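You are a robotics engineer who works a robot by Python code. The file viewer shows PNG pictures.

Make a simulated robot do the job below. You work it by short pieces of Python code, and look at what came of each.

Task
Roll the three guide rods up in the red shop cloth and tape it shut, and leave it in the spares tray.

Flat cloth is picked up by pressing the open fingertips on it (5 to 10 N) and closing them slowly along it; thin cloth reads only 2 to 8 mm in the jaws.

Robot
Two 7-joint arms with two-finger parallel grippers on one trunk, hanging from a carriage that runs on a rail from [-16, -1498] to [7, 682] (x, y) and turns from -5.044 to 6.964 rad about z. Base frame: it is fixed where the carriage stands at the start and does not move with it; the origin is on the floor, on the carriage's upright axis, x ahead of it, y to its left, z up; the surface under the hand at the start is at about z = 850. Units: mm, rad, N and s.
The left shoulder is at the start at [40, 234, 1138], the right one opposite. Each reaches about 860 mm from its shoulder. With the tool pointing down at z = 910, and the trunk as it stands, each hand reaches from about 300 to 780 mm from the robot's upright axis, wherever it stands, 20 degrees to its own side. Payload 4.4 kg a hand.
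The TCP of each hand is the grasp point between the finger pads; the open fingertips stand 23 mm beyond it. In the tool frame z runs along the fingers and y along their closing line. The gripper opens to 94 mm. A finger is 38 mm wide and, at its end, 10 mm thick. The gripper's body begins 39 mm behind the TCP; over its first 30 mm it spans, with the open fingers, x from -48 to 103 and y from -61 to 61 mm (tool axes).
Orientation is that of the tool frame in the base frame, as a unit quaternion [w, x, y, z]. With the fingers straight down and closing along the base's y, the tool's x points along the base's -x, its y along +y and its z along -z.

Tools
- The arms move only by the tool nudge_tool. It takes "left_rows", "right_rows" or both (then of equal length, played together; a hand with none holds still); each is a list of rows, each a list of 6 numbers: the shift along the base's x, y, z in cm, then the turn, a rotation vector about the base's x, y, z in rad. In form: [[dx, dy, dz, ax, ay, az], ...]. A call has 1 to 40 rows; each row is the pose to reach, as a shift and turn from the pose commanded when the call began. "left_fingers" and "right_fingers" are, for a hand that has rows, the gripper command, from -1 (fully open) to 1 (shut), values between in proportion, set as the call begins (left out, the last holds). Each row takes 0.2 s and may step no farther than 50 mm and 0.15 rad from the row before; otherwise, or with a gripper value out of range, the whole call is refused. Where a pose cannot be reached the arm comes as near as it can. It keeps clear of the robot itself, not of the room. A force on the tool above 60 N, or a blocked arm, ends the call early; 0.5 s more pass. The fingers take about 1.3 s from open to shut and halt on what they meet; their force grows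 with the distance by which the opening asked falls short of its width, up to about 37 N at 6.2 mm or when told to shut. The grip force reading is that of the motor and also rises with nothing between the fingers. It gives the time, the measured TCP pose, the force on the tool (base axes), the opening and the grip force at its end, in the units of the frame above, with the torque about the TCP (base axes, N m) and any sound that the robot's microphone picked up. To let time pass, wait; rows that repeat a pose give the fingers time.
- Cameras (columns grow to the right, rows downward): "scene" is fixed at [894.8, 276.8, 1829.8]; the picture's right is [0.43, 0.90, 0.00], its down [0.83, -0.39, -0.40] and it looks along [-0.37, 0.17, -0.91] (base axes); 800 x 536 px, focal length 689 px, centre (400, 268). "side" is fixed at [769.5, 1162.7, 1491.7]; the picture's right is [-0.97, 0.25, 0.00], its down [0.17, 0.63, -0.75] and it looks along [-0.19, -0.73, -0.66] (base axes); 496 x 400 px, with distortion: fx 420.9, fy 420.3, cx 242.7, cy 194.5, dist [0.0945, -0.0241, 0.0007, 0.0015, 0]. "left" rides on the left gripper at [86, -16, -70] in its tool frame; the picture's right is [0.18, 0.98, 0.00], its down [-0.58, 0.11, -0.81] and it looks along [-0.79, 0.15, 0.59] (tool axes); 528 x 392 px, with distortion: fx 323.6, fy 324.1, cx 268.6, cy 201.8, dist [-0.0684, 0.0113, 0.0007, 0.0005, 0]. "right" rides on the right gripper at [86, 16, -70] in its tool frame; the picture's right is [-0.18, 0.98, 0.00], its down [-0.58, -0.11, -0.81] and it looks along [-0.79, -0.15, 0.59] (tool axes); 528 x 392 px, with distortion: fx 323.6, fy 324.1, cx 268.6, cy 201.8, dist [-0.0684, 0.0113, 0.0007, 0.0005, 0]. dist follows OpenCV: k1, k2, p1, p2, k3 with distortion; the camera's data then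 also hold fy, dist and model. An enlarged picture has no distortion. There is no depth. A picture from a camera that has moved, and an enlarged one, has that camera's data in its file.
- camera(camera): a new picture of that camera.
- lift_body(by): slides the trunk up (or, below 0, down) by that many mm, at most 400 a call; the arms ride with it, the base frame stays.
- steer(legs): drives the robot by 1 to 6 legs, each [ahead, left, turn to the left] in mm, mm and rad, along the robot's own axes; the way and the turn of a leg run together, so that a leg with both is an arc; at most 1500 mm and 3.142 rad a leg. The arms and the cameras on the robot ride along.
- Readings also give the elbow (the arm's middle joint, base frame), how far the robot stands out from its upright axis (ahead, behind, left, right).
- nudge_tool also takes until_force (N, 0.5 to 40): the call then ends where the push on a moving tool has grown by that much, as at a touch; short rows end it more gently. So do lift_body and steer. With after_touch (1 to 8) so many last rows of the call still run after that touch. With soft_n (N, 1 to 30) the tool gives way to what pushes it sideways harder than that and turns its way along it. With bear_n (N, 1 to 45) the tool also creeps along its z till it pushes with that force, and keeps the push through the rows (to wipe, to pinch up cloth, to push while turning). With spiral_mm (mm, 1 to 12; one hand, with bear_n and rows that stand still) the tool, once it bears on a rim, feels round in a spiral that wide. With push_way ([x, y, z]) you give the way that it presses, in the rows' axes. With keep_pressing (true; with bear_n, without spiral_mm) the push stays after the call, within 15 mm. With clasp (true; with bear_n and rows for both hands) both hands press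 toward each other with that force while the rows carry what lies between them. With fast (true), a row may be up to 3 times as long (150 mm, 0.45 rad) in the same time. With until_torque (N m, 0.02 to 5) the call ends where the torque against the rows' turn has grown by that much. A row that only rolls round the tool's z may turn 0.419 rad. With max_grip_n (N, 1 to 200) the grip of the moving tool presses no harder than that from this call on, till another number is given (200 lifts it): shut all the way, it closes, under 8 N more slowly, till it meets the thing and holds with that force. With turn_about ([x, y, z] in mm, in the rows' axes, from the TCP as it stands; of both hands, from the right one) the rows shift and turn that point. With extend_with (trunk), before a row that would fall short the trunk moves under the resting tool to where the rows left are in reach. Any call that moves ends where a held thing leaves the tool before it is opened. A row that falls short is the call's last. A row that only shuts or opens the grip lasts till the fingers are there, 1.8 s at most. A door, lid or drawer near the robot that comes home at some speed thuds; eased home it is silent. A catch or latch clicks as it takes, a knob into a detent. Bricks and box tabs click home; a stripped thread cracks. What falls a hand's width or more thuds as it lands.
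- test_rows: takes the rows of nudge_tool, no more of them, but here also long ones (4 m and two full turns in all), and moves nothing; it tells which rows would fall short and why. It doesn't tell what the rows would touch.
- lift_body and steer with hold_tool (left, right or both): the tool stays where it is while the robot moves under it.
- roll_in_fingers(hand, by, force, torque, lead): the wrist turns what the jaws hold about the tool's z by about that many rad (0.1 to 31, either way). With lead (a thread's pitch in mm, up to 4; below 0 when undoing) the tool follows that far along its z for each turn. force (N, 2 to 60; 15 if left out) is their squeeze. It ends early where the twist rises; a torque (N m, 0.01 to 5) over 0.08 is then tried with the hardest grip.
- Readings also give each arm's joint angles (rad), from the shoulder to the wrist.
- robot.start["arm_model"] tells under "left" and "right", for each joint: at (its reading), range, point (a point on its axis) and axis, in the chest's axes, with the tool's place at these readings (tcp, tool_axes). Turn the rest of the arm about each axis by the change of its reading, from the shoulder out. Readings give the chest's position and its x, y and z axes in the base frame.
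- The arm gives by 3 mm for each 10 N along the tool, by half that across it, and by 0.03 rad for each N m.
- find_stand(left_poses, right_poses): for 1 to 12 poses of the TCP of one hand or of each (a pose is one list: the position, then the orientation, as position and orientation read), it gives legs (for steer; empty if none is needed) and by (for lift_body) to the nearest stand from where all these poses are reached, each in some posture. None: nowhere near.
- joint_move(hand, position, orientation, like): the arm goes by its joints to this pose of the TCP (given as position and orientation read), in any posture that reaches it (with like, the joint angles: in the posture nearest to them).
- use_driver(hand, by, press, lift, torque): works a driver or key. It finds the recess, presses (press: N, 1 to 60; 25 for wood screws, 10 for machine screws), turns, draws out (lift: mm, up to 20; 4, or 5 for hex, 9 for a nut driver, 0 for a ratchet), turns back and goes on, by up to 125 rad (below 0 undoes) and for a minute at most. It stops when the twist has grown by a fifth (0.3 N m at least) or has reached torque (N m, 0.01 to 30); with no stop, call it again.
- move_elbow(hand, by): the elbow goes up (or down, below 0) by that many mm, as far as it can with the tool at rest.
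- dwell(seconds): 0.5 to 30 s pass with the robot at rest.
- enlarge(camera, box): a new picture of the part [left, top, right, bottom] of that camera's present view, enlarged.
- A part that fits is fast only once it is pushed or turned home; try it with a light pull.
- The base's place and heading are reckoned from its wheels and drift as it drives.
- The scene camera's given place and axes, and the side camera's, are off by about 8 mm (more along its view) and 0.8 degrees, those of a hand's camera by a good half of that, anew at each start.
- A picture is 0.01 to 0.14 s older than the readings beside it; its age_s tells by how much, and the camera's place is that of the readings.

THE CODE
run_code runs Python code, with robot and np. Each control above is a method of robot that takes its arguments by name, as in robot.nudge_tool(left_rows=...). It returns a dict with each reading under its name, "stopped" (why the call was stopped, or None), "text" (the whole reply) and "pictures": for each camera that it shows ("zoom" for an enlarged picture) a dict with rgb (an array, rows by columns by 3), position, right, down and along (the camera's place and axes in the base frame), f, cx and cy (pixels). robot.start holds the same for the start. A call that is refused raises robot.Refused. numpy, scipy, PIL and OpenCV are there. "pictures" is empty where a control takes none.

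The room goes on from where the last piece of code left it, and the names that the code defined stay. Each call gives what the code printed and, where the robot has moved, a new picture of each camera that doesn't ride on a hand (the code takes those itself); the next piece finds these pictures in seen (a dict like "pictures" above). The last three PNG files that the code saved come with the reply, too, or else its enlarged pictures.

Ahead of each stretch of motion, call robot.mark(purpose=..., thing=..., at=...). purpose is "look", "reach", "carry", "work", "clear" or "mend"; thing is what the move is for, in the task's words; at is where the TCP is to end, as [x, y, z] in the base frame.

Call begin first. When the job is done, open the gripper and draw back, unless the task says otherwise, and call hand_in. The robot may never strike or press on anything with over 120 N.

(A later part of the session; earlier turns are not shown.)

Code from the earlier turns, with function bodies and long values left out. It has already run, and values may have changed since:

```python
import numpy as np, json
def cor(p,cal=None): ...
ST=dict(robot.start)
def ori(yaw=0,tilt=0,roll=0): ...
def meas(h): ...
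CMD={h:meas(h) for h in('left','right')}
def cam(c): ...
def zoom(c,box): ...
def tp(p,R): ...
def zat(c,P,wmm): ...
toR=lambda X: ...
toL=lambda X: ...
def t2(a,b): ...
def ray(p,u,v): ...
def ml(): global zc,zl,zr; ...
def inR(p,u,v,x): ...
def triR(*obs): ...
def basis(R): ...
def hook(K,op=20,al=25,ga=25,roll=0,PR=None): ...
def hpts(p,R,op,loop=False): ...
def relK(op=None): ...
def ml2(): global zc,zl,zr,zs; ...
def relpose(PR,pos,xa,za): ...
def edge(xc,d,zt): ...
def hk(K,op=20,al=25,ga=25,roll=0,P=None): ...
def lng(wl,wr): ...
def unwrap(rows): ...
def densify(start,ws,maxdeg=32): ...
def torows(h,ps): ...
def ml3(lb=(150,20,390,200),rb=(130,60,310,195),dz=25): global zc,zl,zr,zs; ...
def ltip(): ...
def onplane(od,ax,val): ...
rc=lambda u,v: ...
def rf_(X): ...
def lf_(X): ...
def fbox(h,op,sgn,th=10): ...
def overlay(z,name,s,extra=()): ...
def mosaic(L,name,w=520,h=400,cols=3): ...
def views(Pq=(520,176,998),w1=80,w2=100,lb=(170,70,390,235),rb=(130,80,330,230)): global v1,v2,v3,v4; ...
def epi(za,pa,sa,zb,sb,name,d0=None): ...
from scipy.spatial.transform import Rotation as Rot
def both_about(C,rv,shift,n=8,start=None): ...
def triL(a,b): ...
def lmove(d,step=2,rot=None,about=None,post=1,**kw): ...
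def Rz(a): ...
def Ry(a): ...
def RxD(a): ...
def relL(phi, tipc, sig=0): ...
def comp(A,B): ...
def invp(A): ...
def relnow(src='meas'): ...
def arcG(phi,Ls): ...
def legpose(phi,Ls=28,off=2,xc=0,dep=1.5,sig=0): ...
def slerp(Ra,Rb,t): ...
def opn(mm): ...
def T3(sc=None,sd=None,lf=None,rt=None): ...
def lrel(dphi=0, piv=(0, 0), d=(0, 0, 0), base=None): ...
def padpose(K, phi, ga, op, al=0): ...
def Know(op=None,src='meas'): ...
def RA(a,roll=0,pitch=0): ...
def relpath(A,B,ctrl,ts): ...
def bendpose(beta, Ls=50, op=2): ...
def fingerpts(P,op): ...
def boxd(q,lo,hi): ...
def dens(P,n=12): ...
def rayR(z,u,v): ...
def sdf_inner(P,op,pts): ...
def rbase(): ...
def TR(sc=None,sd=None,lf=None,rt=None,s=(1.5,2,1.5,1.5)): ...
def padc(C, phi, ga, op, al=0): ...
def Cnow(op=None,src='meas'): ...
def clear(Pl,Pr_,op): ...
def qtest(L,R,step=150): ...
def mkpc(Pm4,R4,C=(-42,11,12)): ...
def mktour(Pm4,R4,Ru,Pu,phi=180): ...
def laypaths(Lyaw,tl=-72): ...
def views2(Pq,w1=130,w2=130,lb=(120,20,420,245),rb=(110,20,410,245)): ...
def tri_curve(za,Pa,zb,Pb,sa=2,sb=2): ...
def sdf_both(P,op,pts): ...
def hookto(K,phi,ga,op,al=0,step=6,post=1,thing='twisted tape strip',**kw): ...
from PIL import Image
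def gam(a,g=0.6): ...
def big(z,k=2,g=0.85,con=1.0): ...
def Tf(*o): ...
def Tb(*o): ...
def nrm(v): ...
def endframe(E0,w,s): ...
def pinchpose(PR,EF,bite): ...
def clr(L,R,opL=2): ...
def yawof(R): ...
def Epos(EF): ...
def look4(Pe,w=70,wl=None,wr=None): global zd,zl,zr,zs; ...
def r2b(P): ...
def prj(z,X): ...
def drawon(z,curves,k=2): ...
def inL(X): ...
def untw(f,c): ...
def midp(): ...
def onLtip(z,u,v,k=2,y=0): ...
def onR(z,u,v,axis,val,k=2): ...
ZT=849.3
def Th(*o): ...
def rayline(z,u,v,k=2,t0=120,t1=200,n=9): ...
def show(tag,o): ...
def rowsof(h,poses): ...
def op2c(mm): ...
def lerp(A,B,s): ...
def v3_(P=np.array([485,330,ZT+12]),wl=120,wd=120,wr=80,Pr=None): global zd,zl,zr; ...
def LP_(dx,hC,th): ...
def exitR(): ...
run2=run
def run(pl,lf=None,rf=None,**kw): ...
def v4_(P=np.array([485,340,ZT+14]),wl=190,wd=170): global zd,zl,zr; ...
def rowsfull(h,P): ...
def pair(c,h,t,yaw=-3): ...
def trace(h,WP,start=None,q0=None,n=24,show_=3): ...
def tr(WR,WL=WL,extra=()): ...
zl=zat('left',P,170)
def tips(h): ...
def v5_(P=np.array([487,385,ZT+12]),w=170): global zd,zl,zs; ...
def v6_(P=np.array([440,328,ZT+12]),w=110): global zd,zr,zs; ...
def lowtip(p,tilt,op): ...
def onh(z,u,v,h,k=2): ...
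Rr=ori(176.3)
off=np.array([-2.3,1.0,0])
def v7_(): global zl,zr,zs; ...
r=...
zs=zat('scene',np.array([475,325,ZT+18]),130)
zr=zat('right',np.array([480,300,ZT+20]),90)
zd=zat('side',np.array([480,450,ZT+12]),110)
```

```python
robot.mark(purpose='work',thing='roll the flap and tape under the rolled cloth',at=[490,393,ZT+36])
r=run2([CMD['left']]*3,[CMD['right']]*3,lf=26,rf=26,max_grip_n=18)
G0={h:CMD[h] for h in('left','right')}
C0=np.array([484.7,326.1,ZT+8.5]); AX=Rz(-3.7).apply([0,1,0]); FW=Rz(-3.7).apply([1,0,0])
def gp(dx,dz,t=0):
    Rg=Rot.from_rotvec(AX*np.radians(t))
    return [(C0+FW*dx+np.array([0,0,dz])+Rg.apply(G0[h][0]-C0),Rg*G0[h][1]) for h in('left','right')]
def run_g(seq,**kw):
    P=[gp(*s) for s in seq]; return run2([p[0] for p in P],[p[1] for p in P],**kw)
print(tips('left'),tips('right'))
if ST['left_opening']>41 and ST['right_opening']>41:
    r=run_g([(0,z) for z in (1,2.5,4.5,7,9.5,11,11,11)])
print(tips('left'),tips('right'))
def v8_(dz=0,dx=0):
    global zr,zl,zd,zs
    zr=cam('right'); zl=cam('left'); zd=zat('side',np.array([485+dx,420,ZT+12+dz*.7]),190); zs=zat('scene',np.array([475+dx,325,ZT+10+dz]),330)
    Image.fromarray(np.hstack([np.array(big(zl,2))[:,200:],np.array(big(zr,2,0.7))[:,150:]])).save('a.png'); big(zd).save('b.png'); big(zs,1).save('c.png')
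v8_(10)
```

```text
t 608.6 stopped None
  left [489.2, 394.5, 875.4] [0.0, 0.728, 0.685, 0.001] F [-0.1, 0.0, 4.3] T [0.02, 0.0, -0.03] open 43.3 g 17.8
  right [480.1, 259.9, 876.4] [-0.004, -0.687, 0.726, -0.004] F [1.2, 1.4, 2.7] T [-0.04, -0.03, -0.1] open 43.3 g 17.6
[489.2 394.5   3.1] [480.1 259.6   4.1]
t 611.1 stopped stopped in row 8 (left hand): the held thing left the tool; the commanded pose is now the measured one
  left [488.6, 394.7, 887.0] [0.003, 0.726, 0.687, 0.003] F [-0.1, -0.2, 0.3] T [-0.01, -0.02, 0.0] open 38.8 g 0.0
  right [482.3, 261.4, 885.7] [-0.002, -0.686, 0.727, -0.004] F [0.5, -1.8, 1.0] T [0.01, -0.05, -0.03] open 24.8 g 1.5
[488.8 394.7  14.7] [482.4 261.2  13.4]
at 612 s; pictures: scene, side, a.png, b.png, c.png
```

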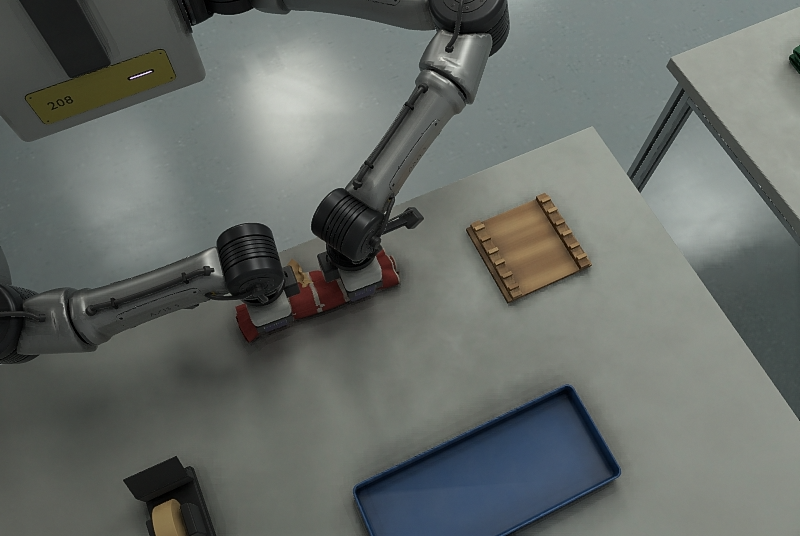

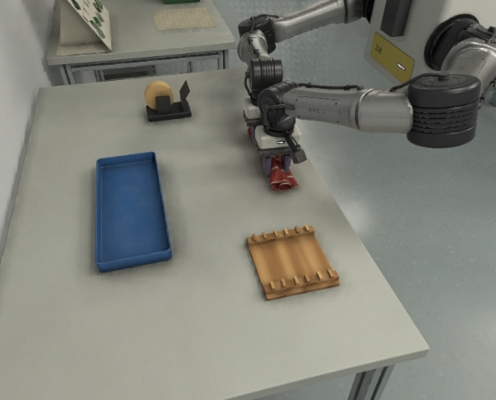

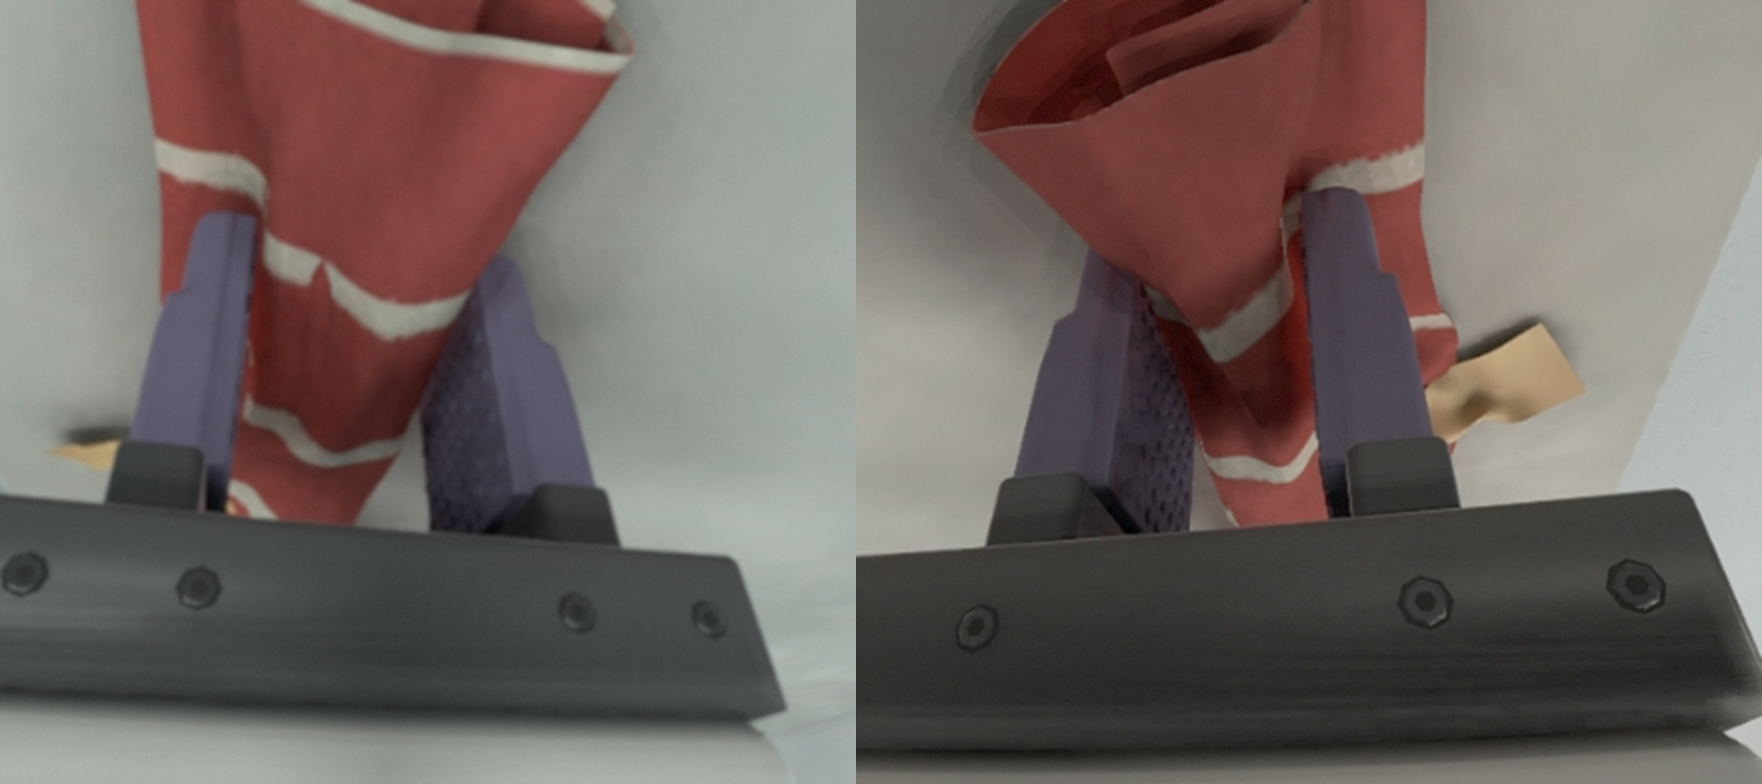

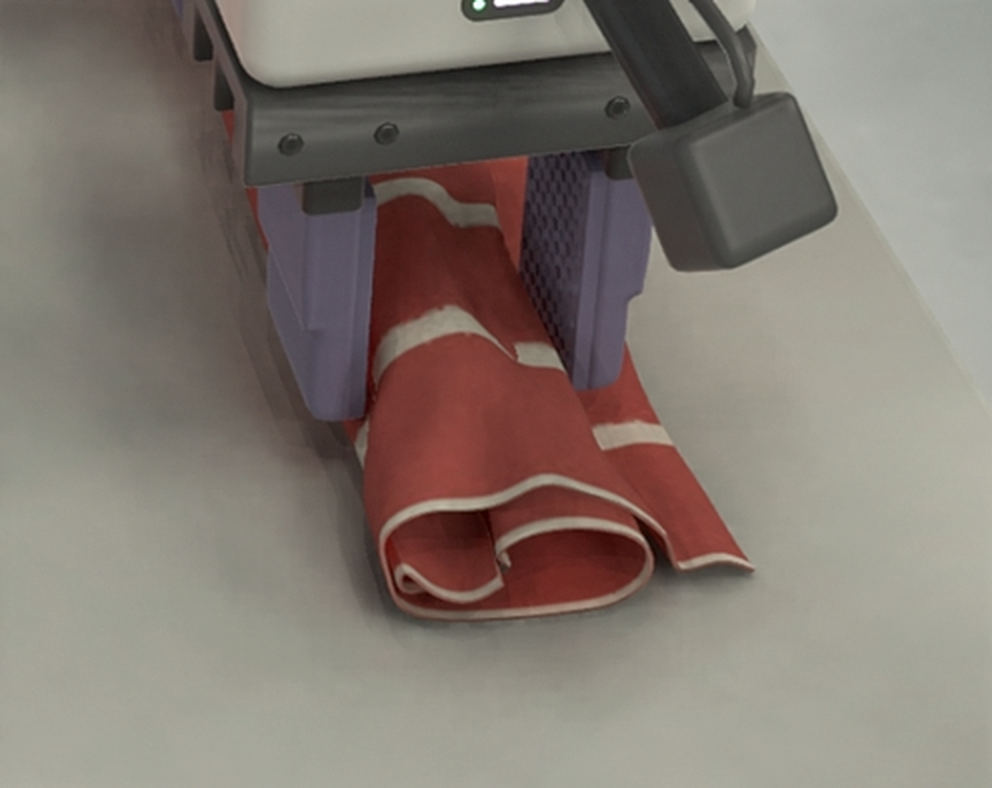

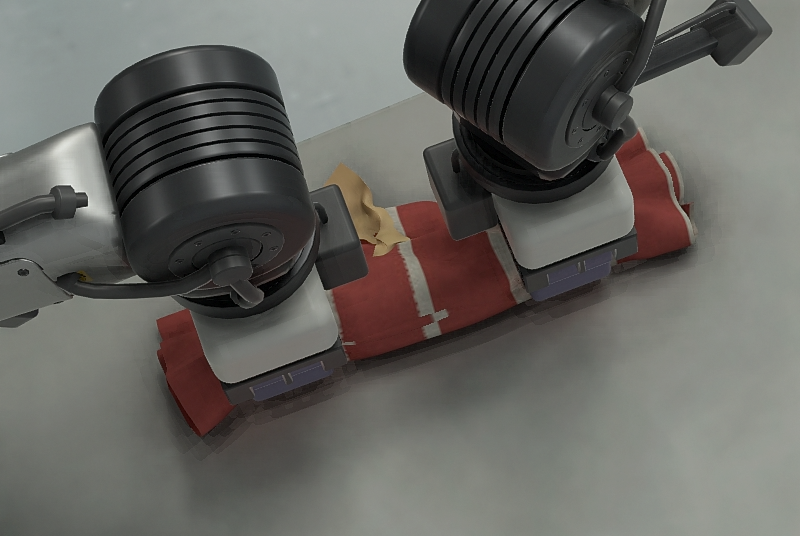

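```python
zr=zoom('right',(40,0,400,270)); big(zr,2,0.55).save('a.png')
zd=zat('side',np.array([485,440,ZT+14]),110); big(zd,2,0.6).save('b.png')
zs=zat('scene',np.array([475,325,ZT+14]),310); big(zs,2,0.7).save('c.png')
print(CMD['left'][0],CMD['right'][0],meas('left')[0],meas('right')[0])
```

```text
[490.5 394.5 884.4] [479.7  260.5  885.65] [488.6 394.7 887. ] [482.3 261.4 885.7]
at 613 s; pictures: a.png, b.png, c.png
```

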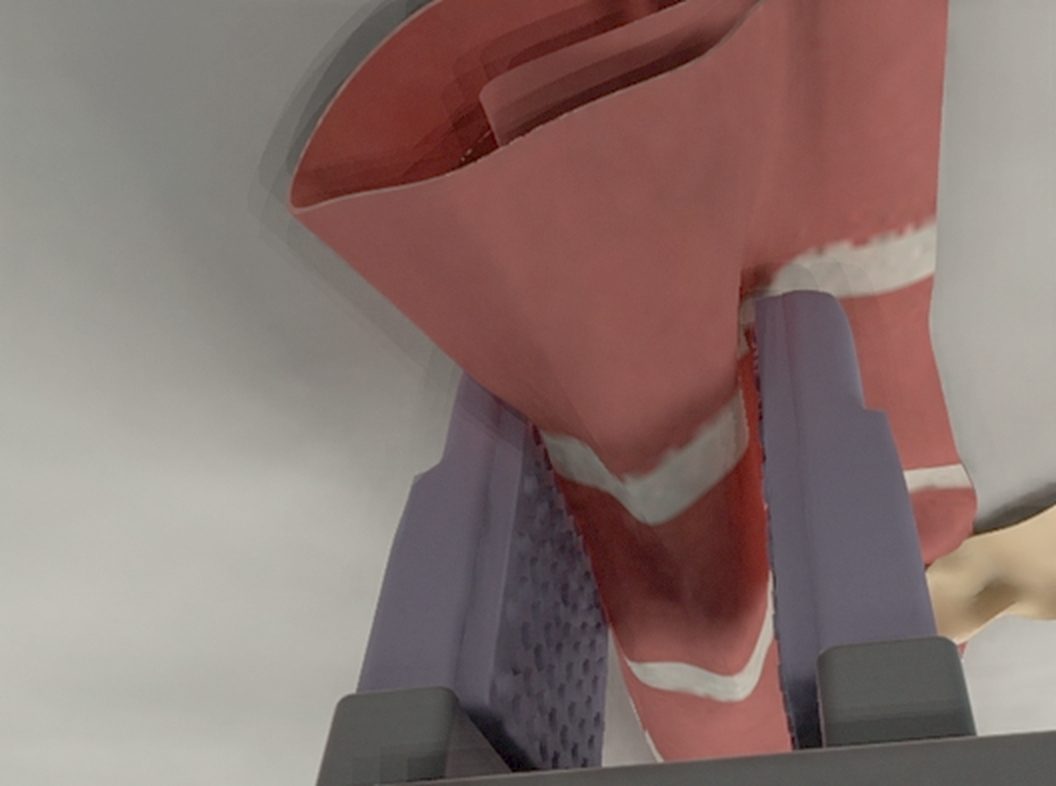

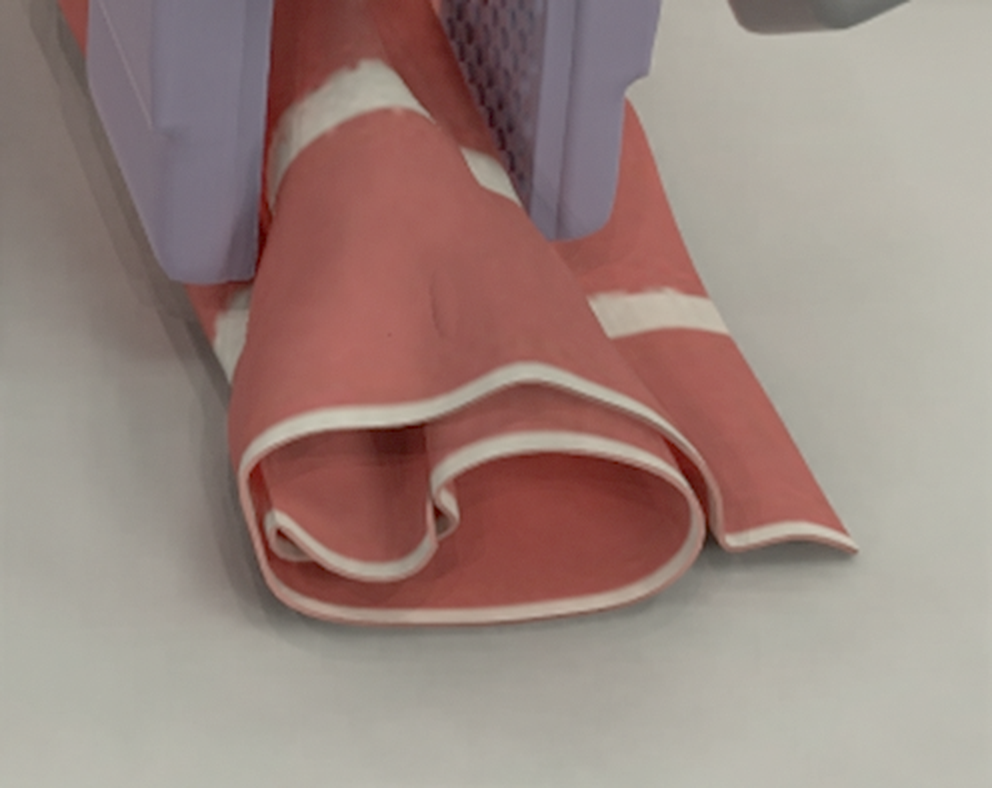

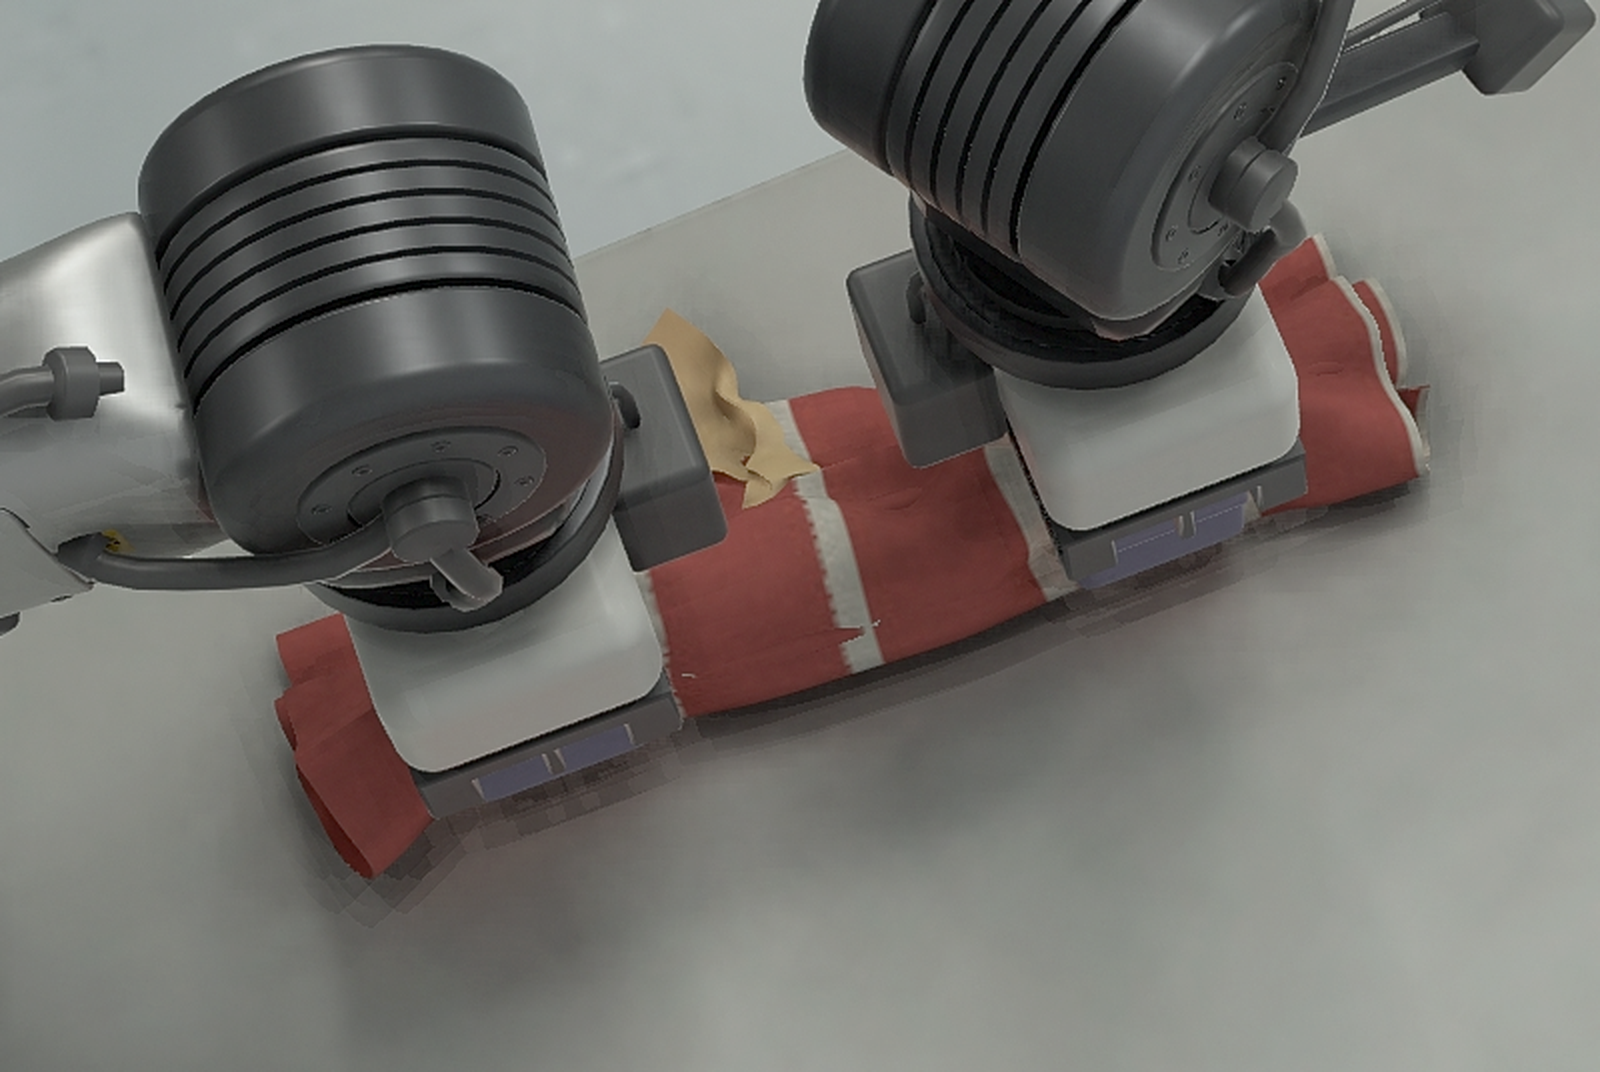

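```python
for h in('left','right'): CMD[h]=meas(h)
def ony_(z,u,v,y,k=2):
    o,d=ray(cor(z),u/k,v/k); s=(y-o[1])/d[1]; return (o+d*s-[0,0,ZT]).round(1)
print('250',[tuple(ony_(zr,u,v,y)[[0,2]]) for u,v,y in [(545,440,243),(600,470,243.5),(650,500,244),(700,465,244.5),(740,425,245),(745,340,246),(750,305,246.5),(800,275,247.5),(870,265,248.5),(935,245,249.5)]])
print('290',[tuple(ony_(zr,u,v,y)[[0,2]]) for u,v,y in [(628,662,286),(680,680,287),(735,688,288),(765,630,290),(905,480,294),(965,472,295)]])
print('end',[tuple(ony_(zr,u,v,y)[[0,2]]) for u,v,y in [(293,205,207),(450,175,208),(600,100,209),(720,45,210),(330,90,207),(430,0,207),(483,95,212),(680,5,212)]])
for u,v in [(700,712),(860,670),(1000,615),(1070,592),(1262,513),(1418,476),(375,878),(430,820)]: print('S front',onh(zs,u,v,9),onh(zs,u,v,18))
zr2=zoom('right',(150,100,400,288)); big(zr2,2,0.5).save('a.png')
zl2=zoom('left',(120,40,400,250)); big(zl2,2,0.7).save('b.png')
zd2=zat('side',np.array([490,262,ZT+14]),110); big(zd2,2,0.6).save('c.png')
```

```text
250 [(np.float64(492.9), np.float64(31.8)), (np.float64(486.2), np.float64(37.6)), (np.float64(480.7), np.float64(42.8)), (np.float64(475.4), np.float64(38.5)), (np.float64(471.0), np.float64(32.9)), (np.float64(470.0), np.float64(17.4)), (np.float64(469.2), np.float64(10.1)), (np.float64(462.6), np.float64(4.6)), (np.float64(453.8), np.float64(4.1)), (np.float64(445.3), np.float64(1.4))]
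290 [(np.float64(495.8), np.float64(34.4)), (np.float64(488.1), np.float64(38.0)), (np.float64(480.2), np.float64(39.8)), (np.float64(475.6), np.float64(29.2)), (np.float64(450.8), np.float64(-0.2)), (np.float64(440.9), np.float64(-0.7))]
end [(np.float64(498.5), np.float64(41.8)), (np.float64(486.2), np.float64(41.2)), (np.float64(475.3), np.float64(33.0)), (np.float64(465.8), np.float64(26.4)), (np.float64(500.8), np.float64(21.7)), (np.float64(493.8), np.float64(6.3)), (np.float64(488.7), np.float64(18.4)), (np.float64(469.7), np.float64(10.3))]
S front [500.  290.3   9. ] [503.7 290.2  18. ]
S front [505.9 325.    9. ] [509.5 324.5  18. ]
S front [507.2 357.2   9. ] [510.7 356.4  18. ]
S front [508.8 373.    9. ] [512.3 372.1  18. ]
S front [509.8 418.3   9. ] [513.3 417.   18. ]
S front [516.5 452.8   9. ] [519.9 451.1  18. ]
S front [505.2 214.5   9. ] [508.8 215.   18. ]
S front [498.1 229.5   9. ] [501.7 229.9  18. ]
at 613 s; pictures: a.png, b.png, c.png
```

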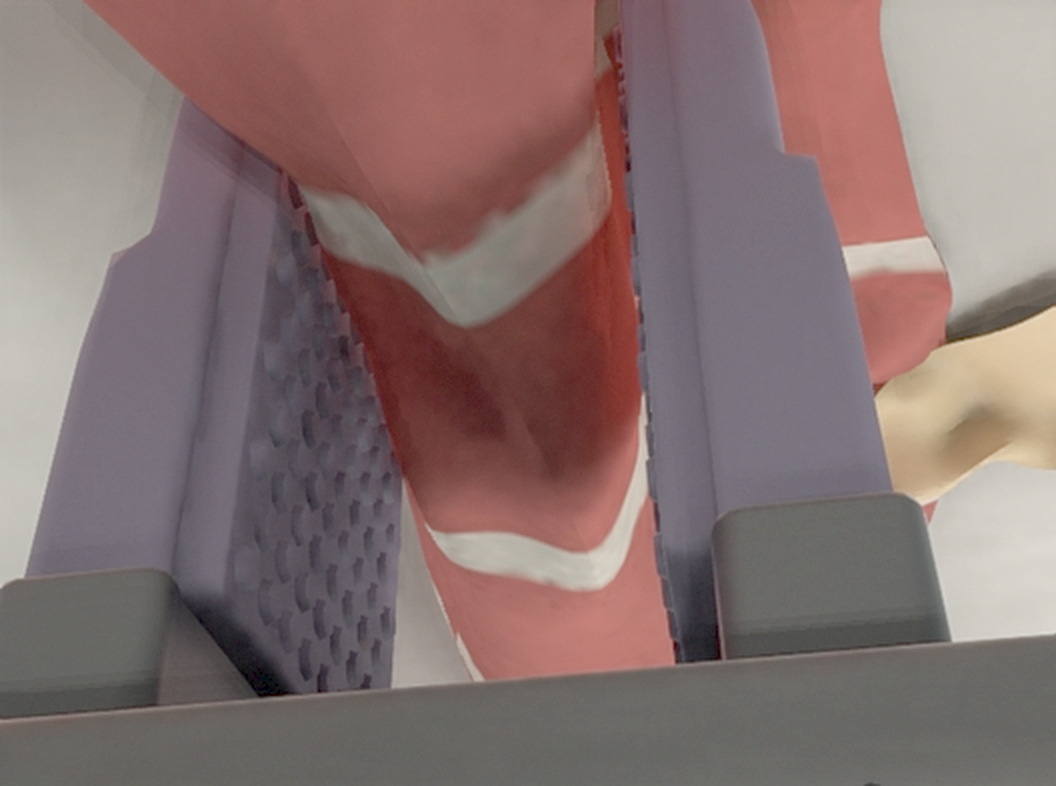

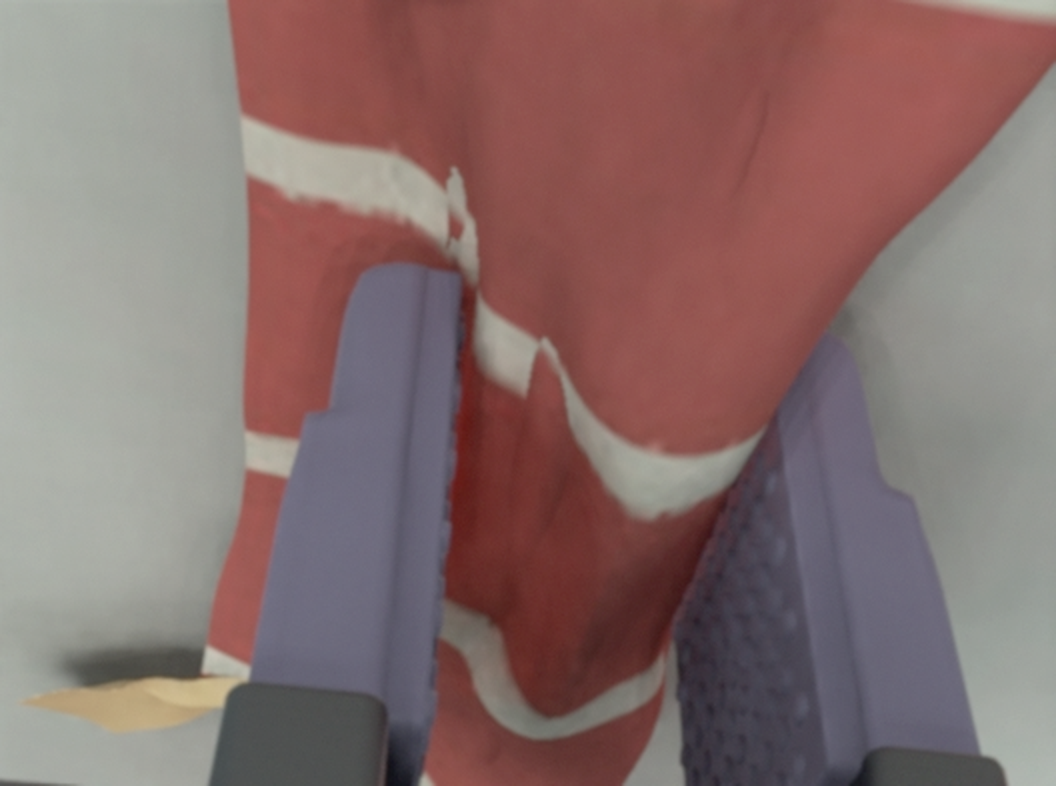

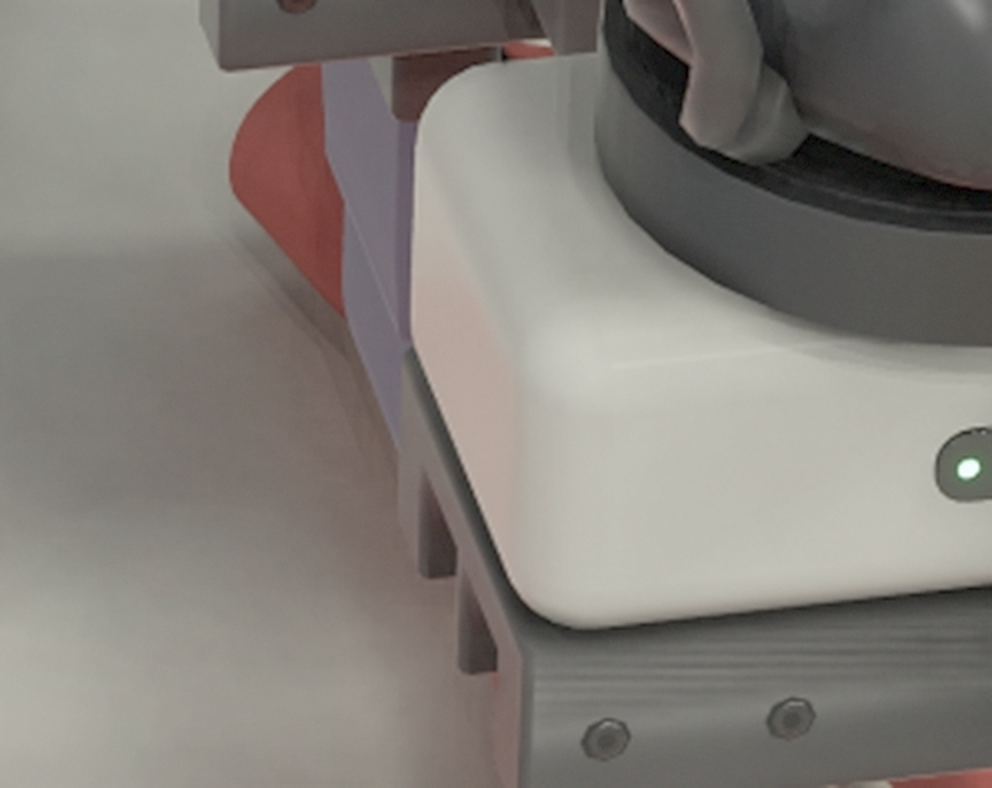

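```python
robot.mark(purpose='mend',thing='grip the rolled cloth and rods anew',at=[482,261,ZT+40])
r=run2(None,[CMD['right']]*5,rf=12,max_grip_n=6)
print(tips('left'),tips('right')); print(r['text'][:300]); v8_(10)
```

```text
t 614.9 stopped None
  left [489.0, 395.5, 887.8] [0.003, 0.727, 0.687, 0.003] F [-0.3, -0.3, 1.7] T [0.0, 0.02, -0.01] open 24.7 g 0.2
  right [481.2, 259.7, 887.6] [-0.001, -0.686, 0.727, -0.004] F [-0.4, 0.1, 4.2] T [0.04, 0.02, -0.02] open 22.8 g 4.2
[489.2 395.5  15.5] [481.3 259.5  15.3]
clock: 614.9
left_position: [489.0, 395.5, 887.8]
left_orientation: [0.003, 0.727, 0.687, 0.003]
left_contact_force: [-0.3, -0.3, 1.7]
left_mean force: [0.22, 0.12, 0.81]
left_wrist_torque: [0.0, 0.02, -0.01]
left_opening: 24.7
left_gripper_force: 0.2
left_joint angles: [1.808, 0.827, -2.002, 1.944,
at 615 s; pictures: scene, side, a.png, b.png, c.png
```

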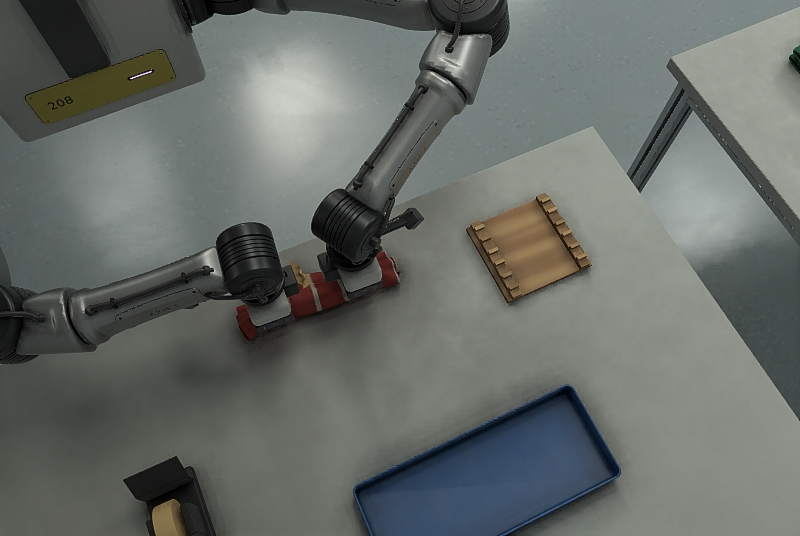

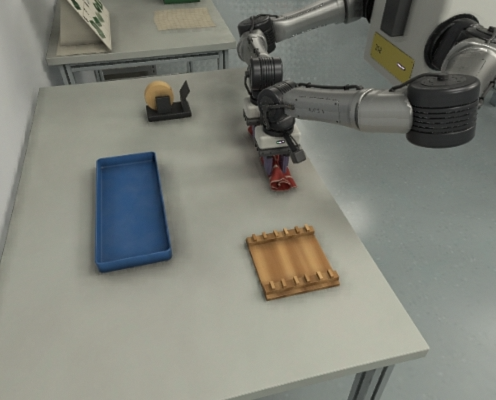

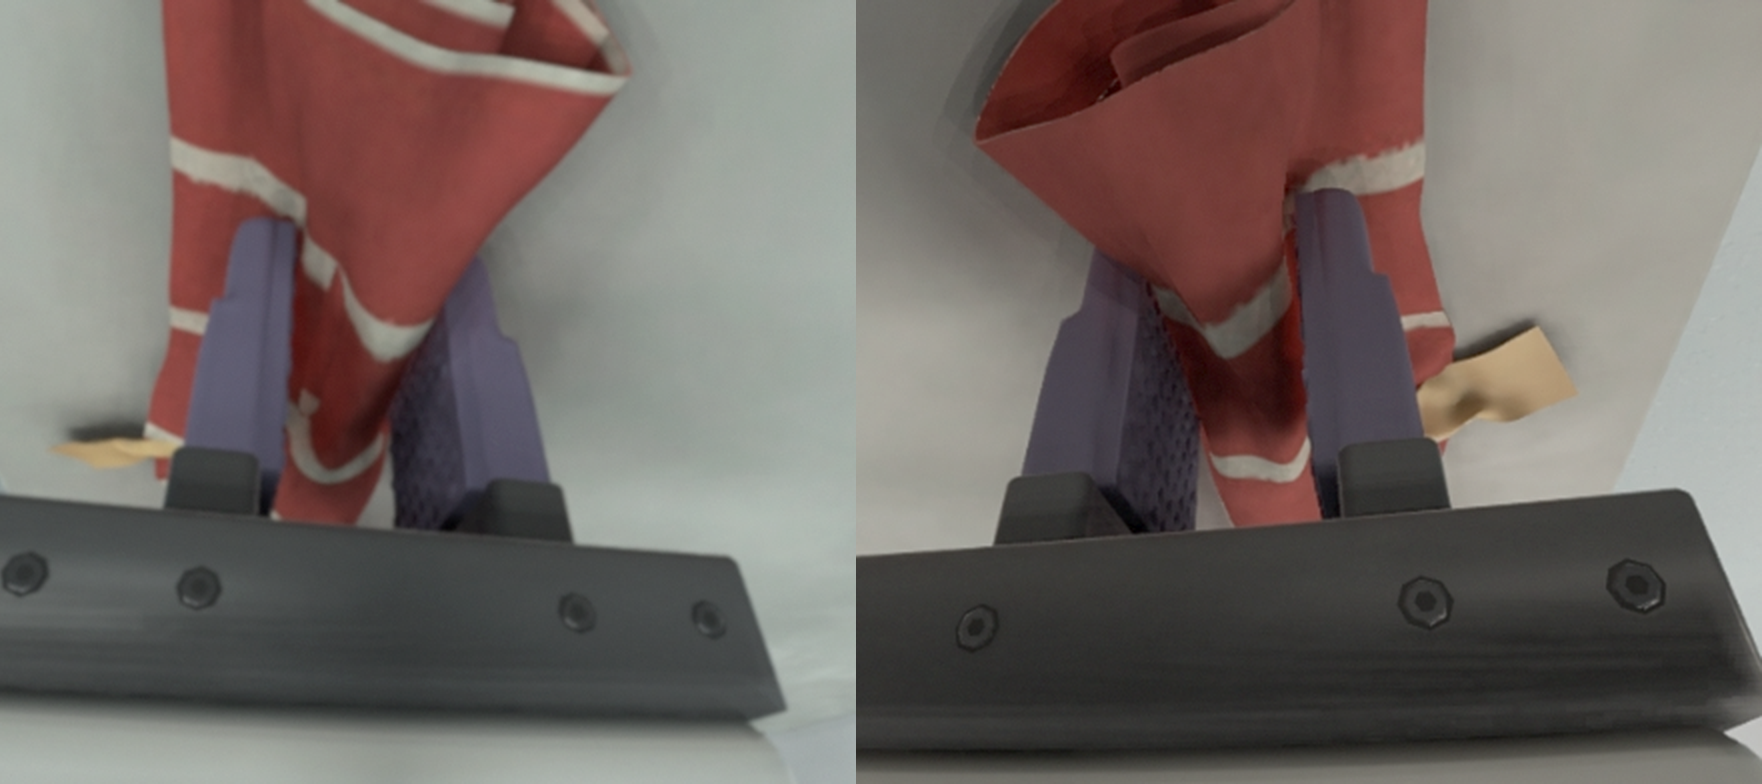

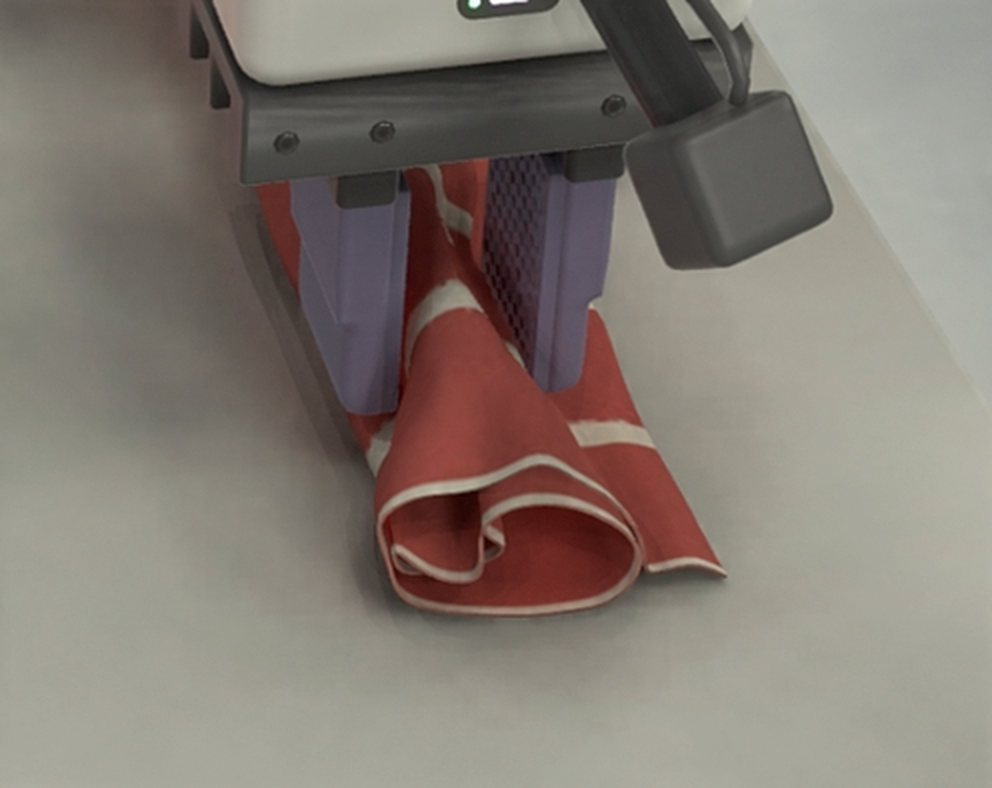

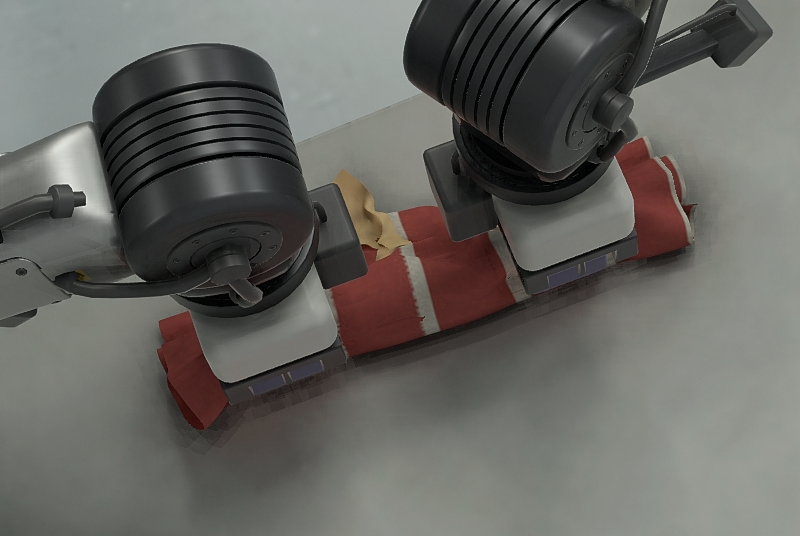

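```python
robot.mark(purpose='mend',thing='gather the rods into a bundle in the cloth',at=[489,395,ZT+28])
Rl=ori(-3.5)
r=run2([tp([490,395,ZT+h],Rl) for h in (15.5,15.5,15.5)],None,lf=54)
print(tips('left'))
r=run2([tp([490.5,395,ZT+h],Rl) for h in (14,12.2,10.4,8.6,6.8,5.2,4)],None,until_force=4)
print(tips('left'),tips('right')); v8_(5)
```

```text
t 616.3 stopped None
  left [491.6, 394.6, 887.9] [-0.002, 0.73, 0.684, 0.002] F [-0.3, -0.2, -0.1] T [-0.01, -0.02, -0.02] open 53.9 g 0.0
  right [481.2, 259.7, 887.6] [-0.001, -0.686, 0.727, -0.004] F [-0.4, -0.6, 3.1] T [0.06, 0.02, 0.0] open 22.8 g 4.5
[491.6 394.7  15.6]
t 618.0 stopped None
  left [491.4, 395.2, 875.5] [-0.002, 0.73, 0.684, 0.002] F [-0.9, -0.2, 0.4] T [-0.06, 0.04, 0.0] open 53.9 g 0.1
  right [481.1, 259.7, 887.5] [-0.001, -0.686, 0.727, -0.004] F [-0.1, -0.1, 4.1] T [0.02, -0.02, 0.03] open 22.8 g 3.9
[491.4 395.3   3.2] [481.2 259.5  15.2]
at 618 s; pictures: scene, side, a.png, b.png, c.png
```

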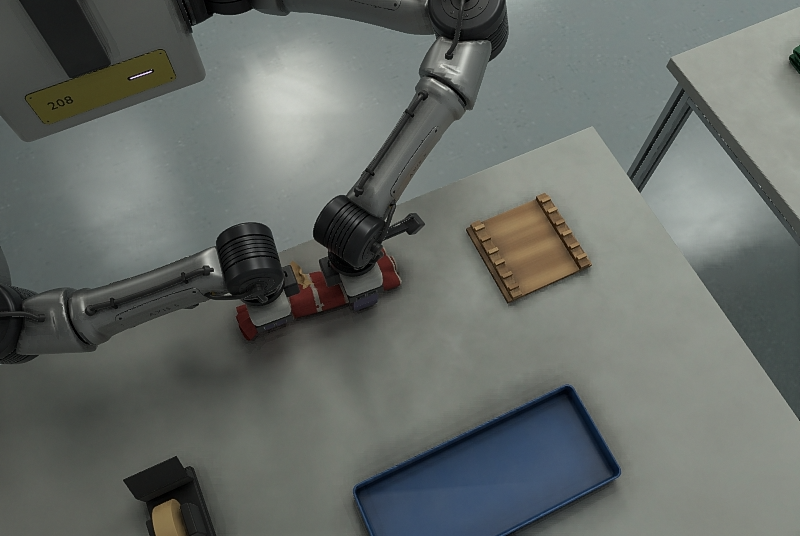

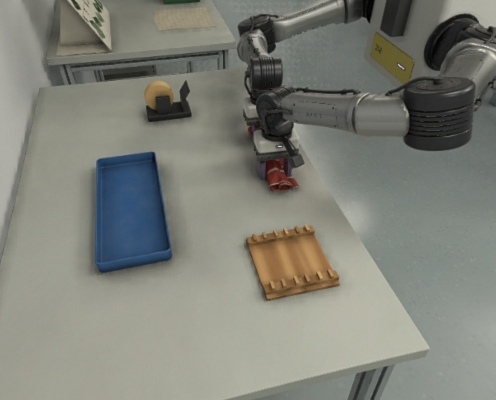

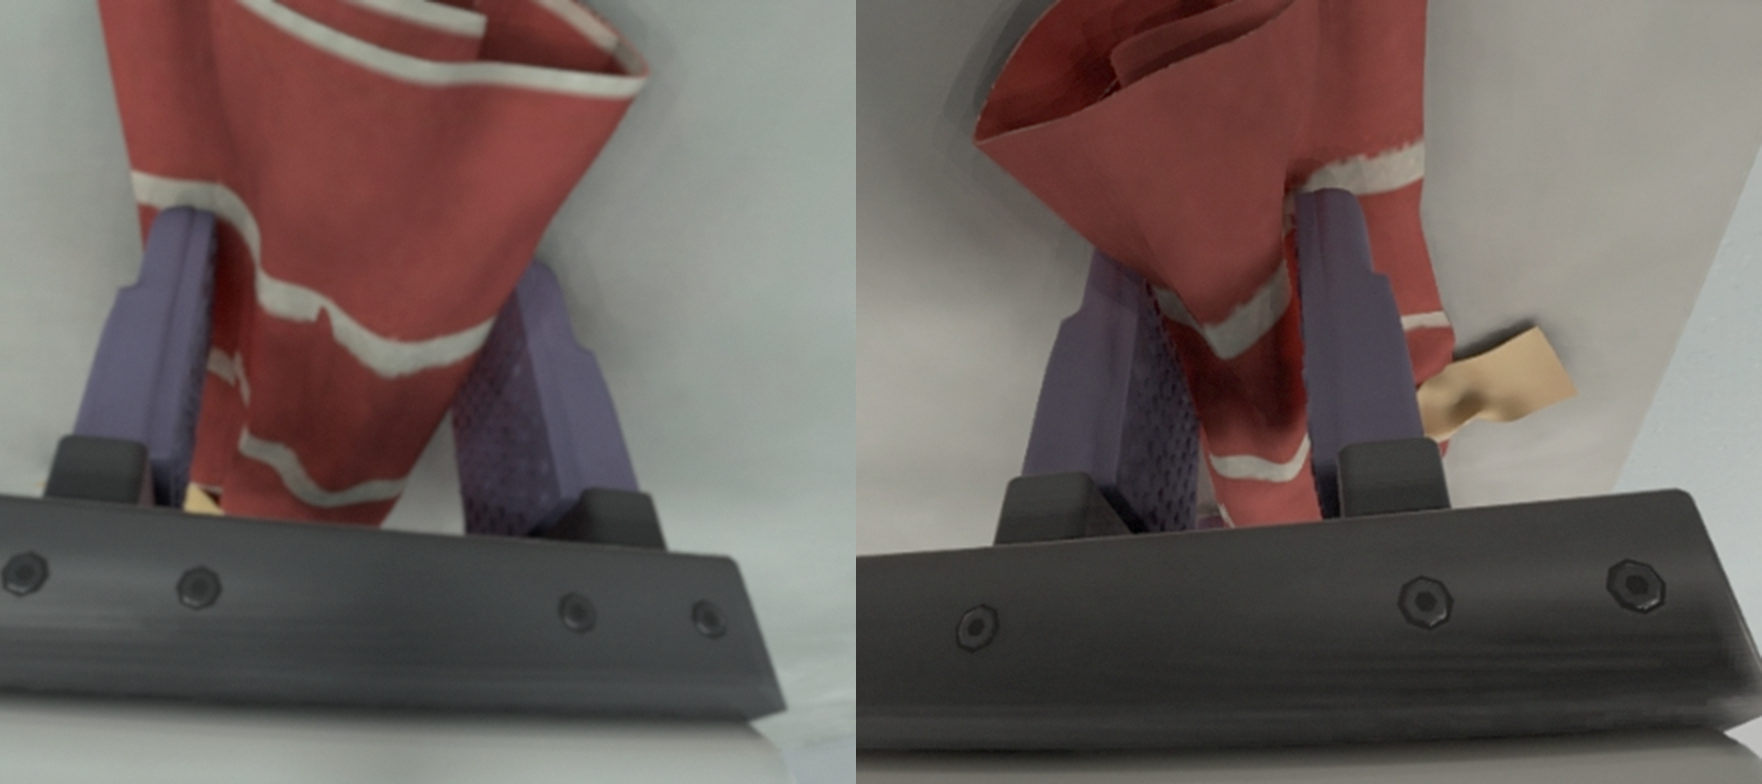

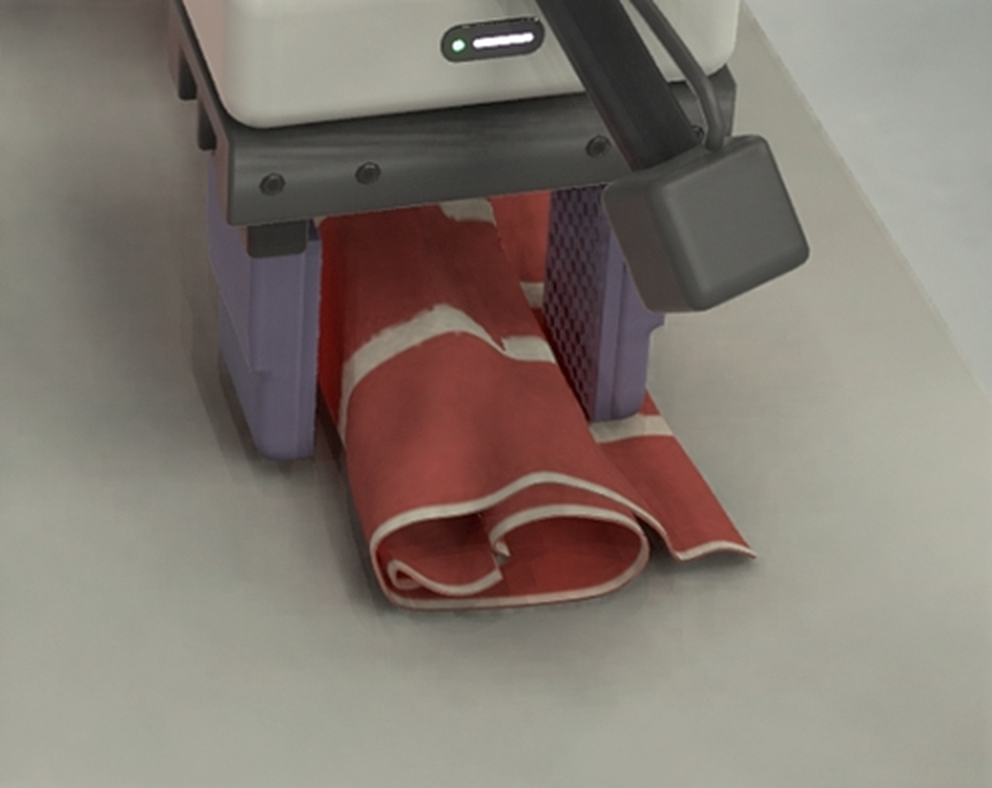

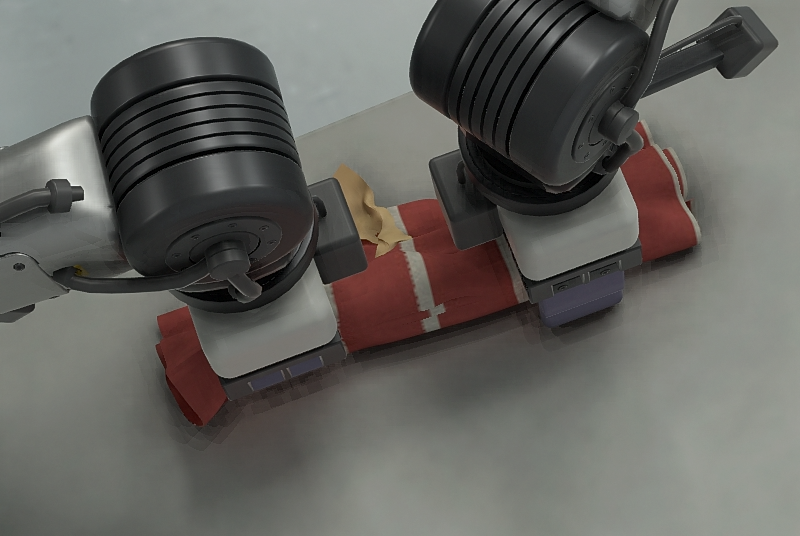

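```python
r=run2([tp([490.5,395,ZT+5.0],Rl)]*9,None,lf=24,max_grip_n=7.5)
print(tips('left'),tips('right')); v8_(5)
```

```text
t 620.3 stopped None
  left [491.6, 394.9, 876.1] [-0.002, 0.73, 0.684, 0.002] F [-1.6, -0.6, 1.9] T [0.05, 0.02, -0.02] open 30.8 g 3.1
  right [481.2, 259.7, 887.6] [0.0, -0.687, 0.727, -0.005] F [1.2, -1.0, 3.9] T [0.01, -0.03, -0.04] open 22.6 g 4.0
[491.6 395.    3.8] [481.4 259.5  15.3]
at 621 s; pictures: scene, side, a.png, b.png, c.png
```

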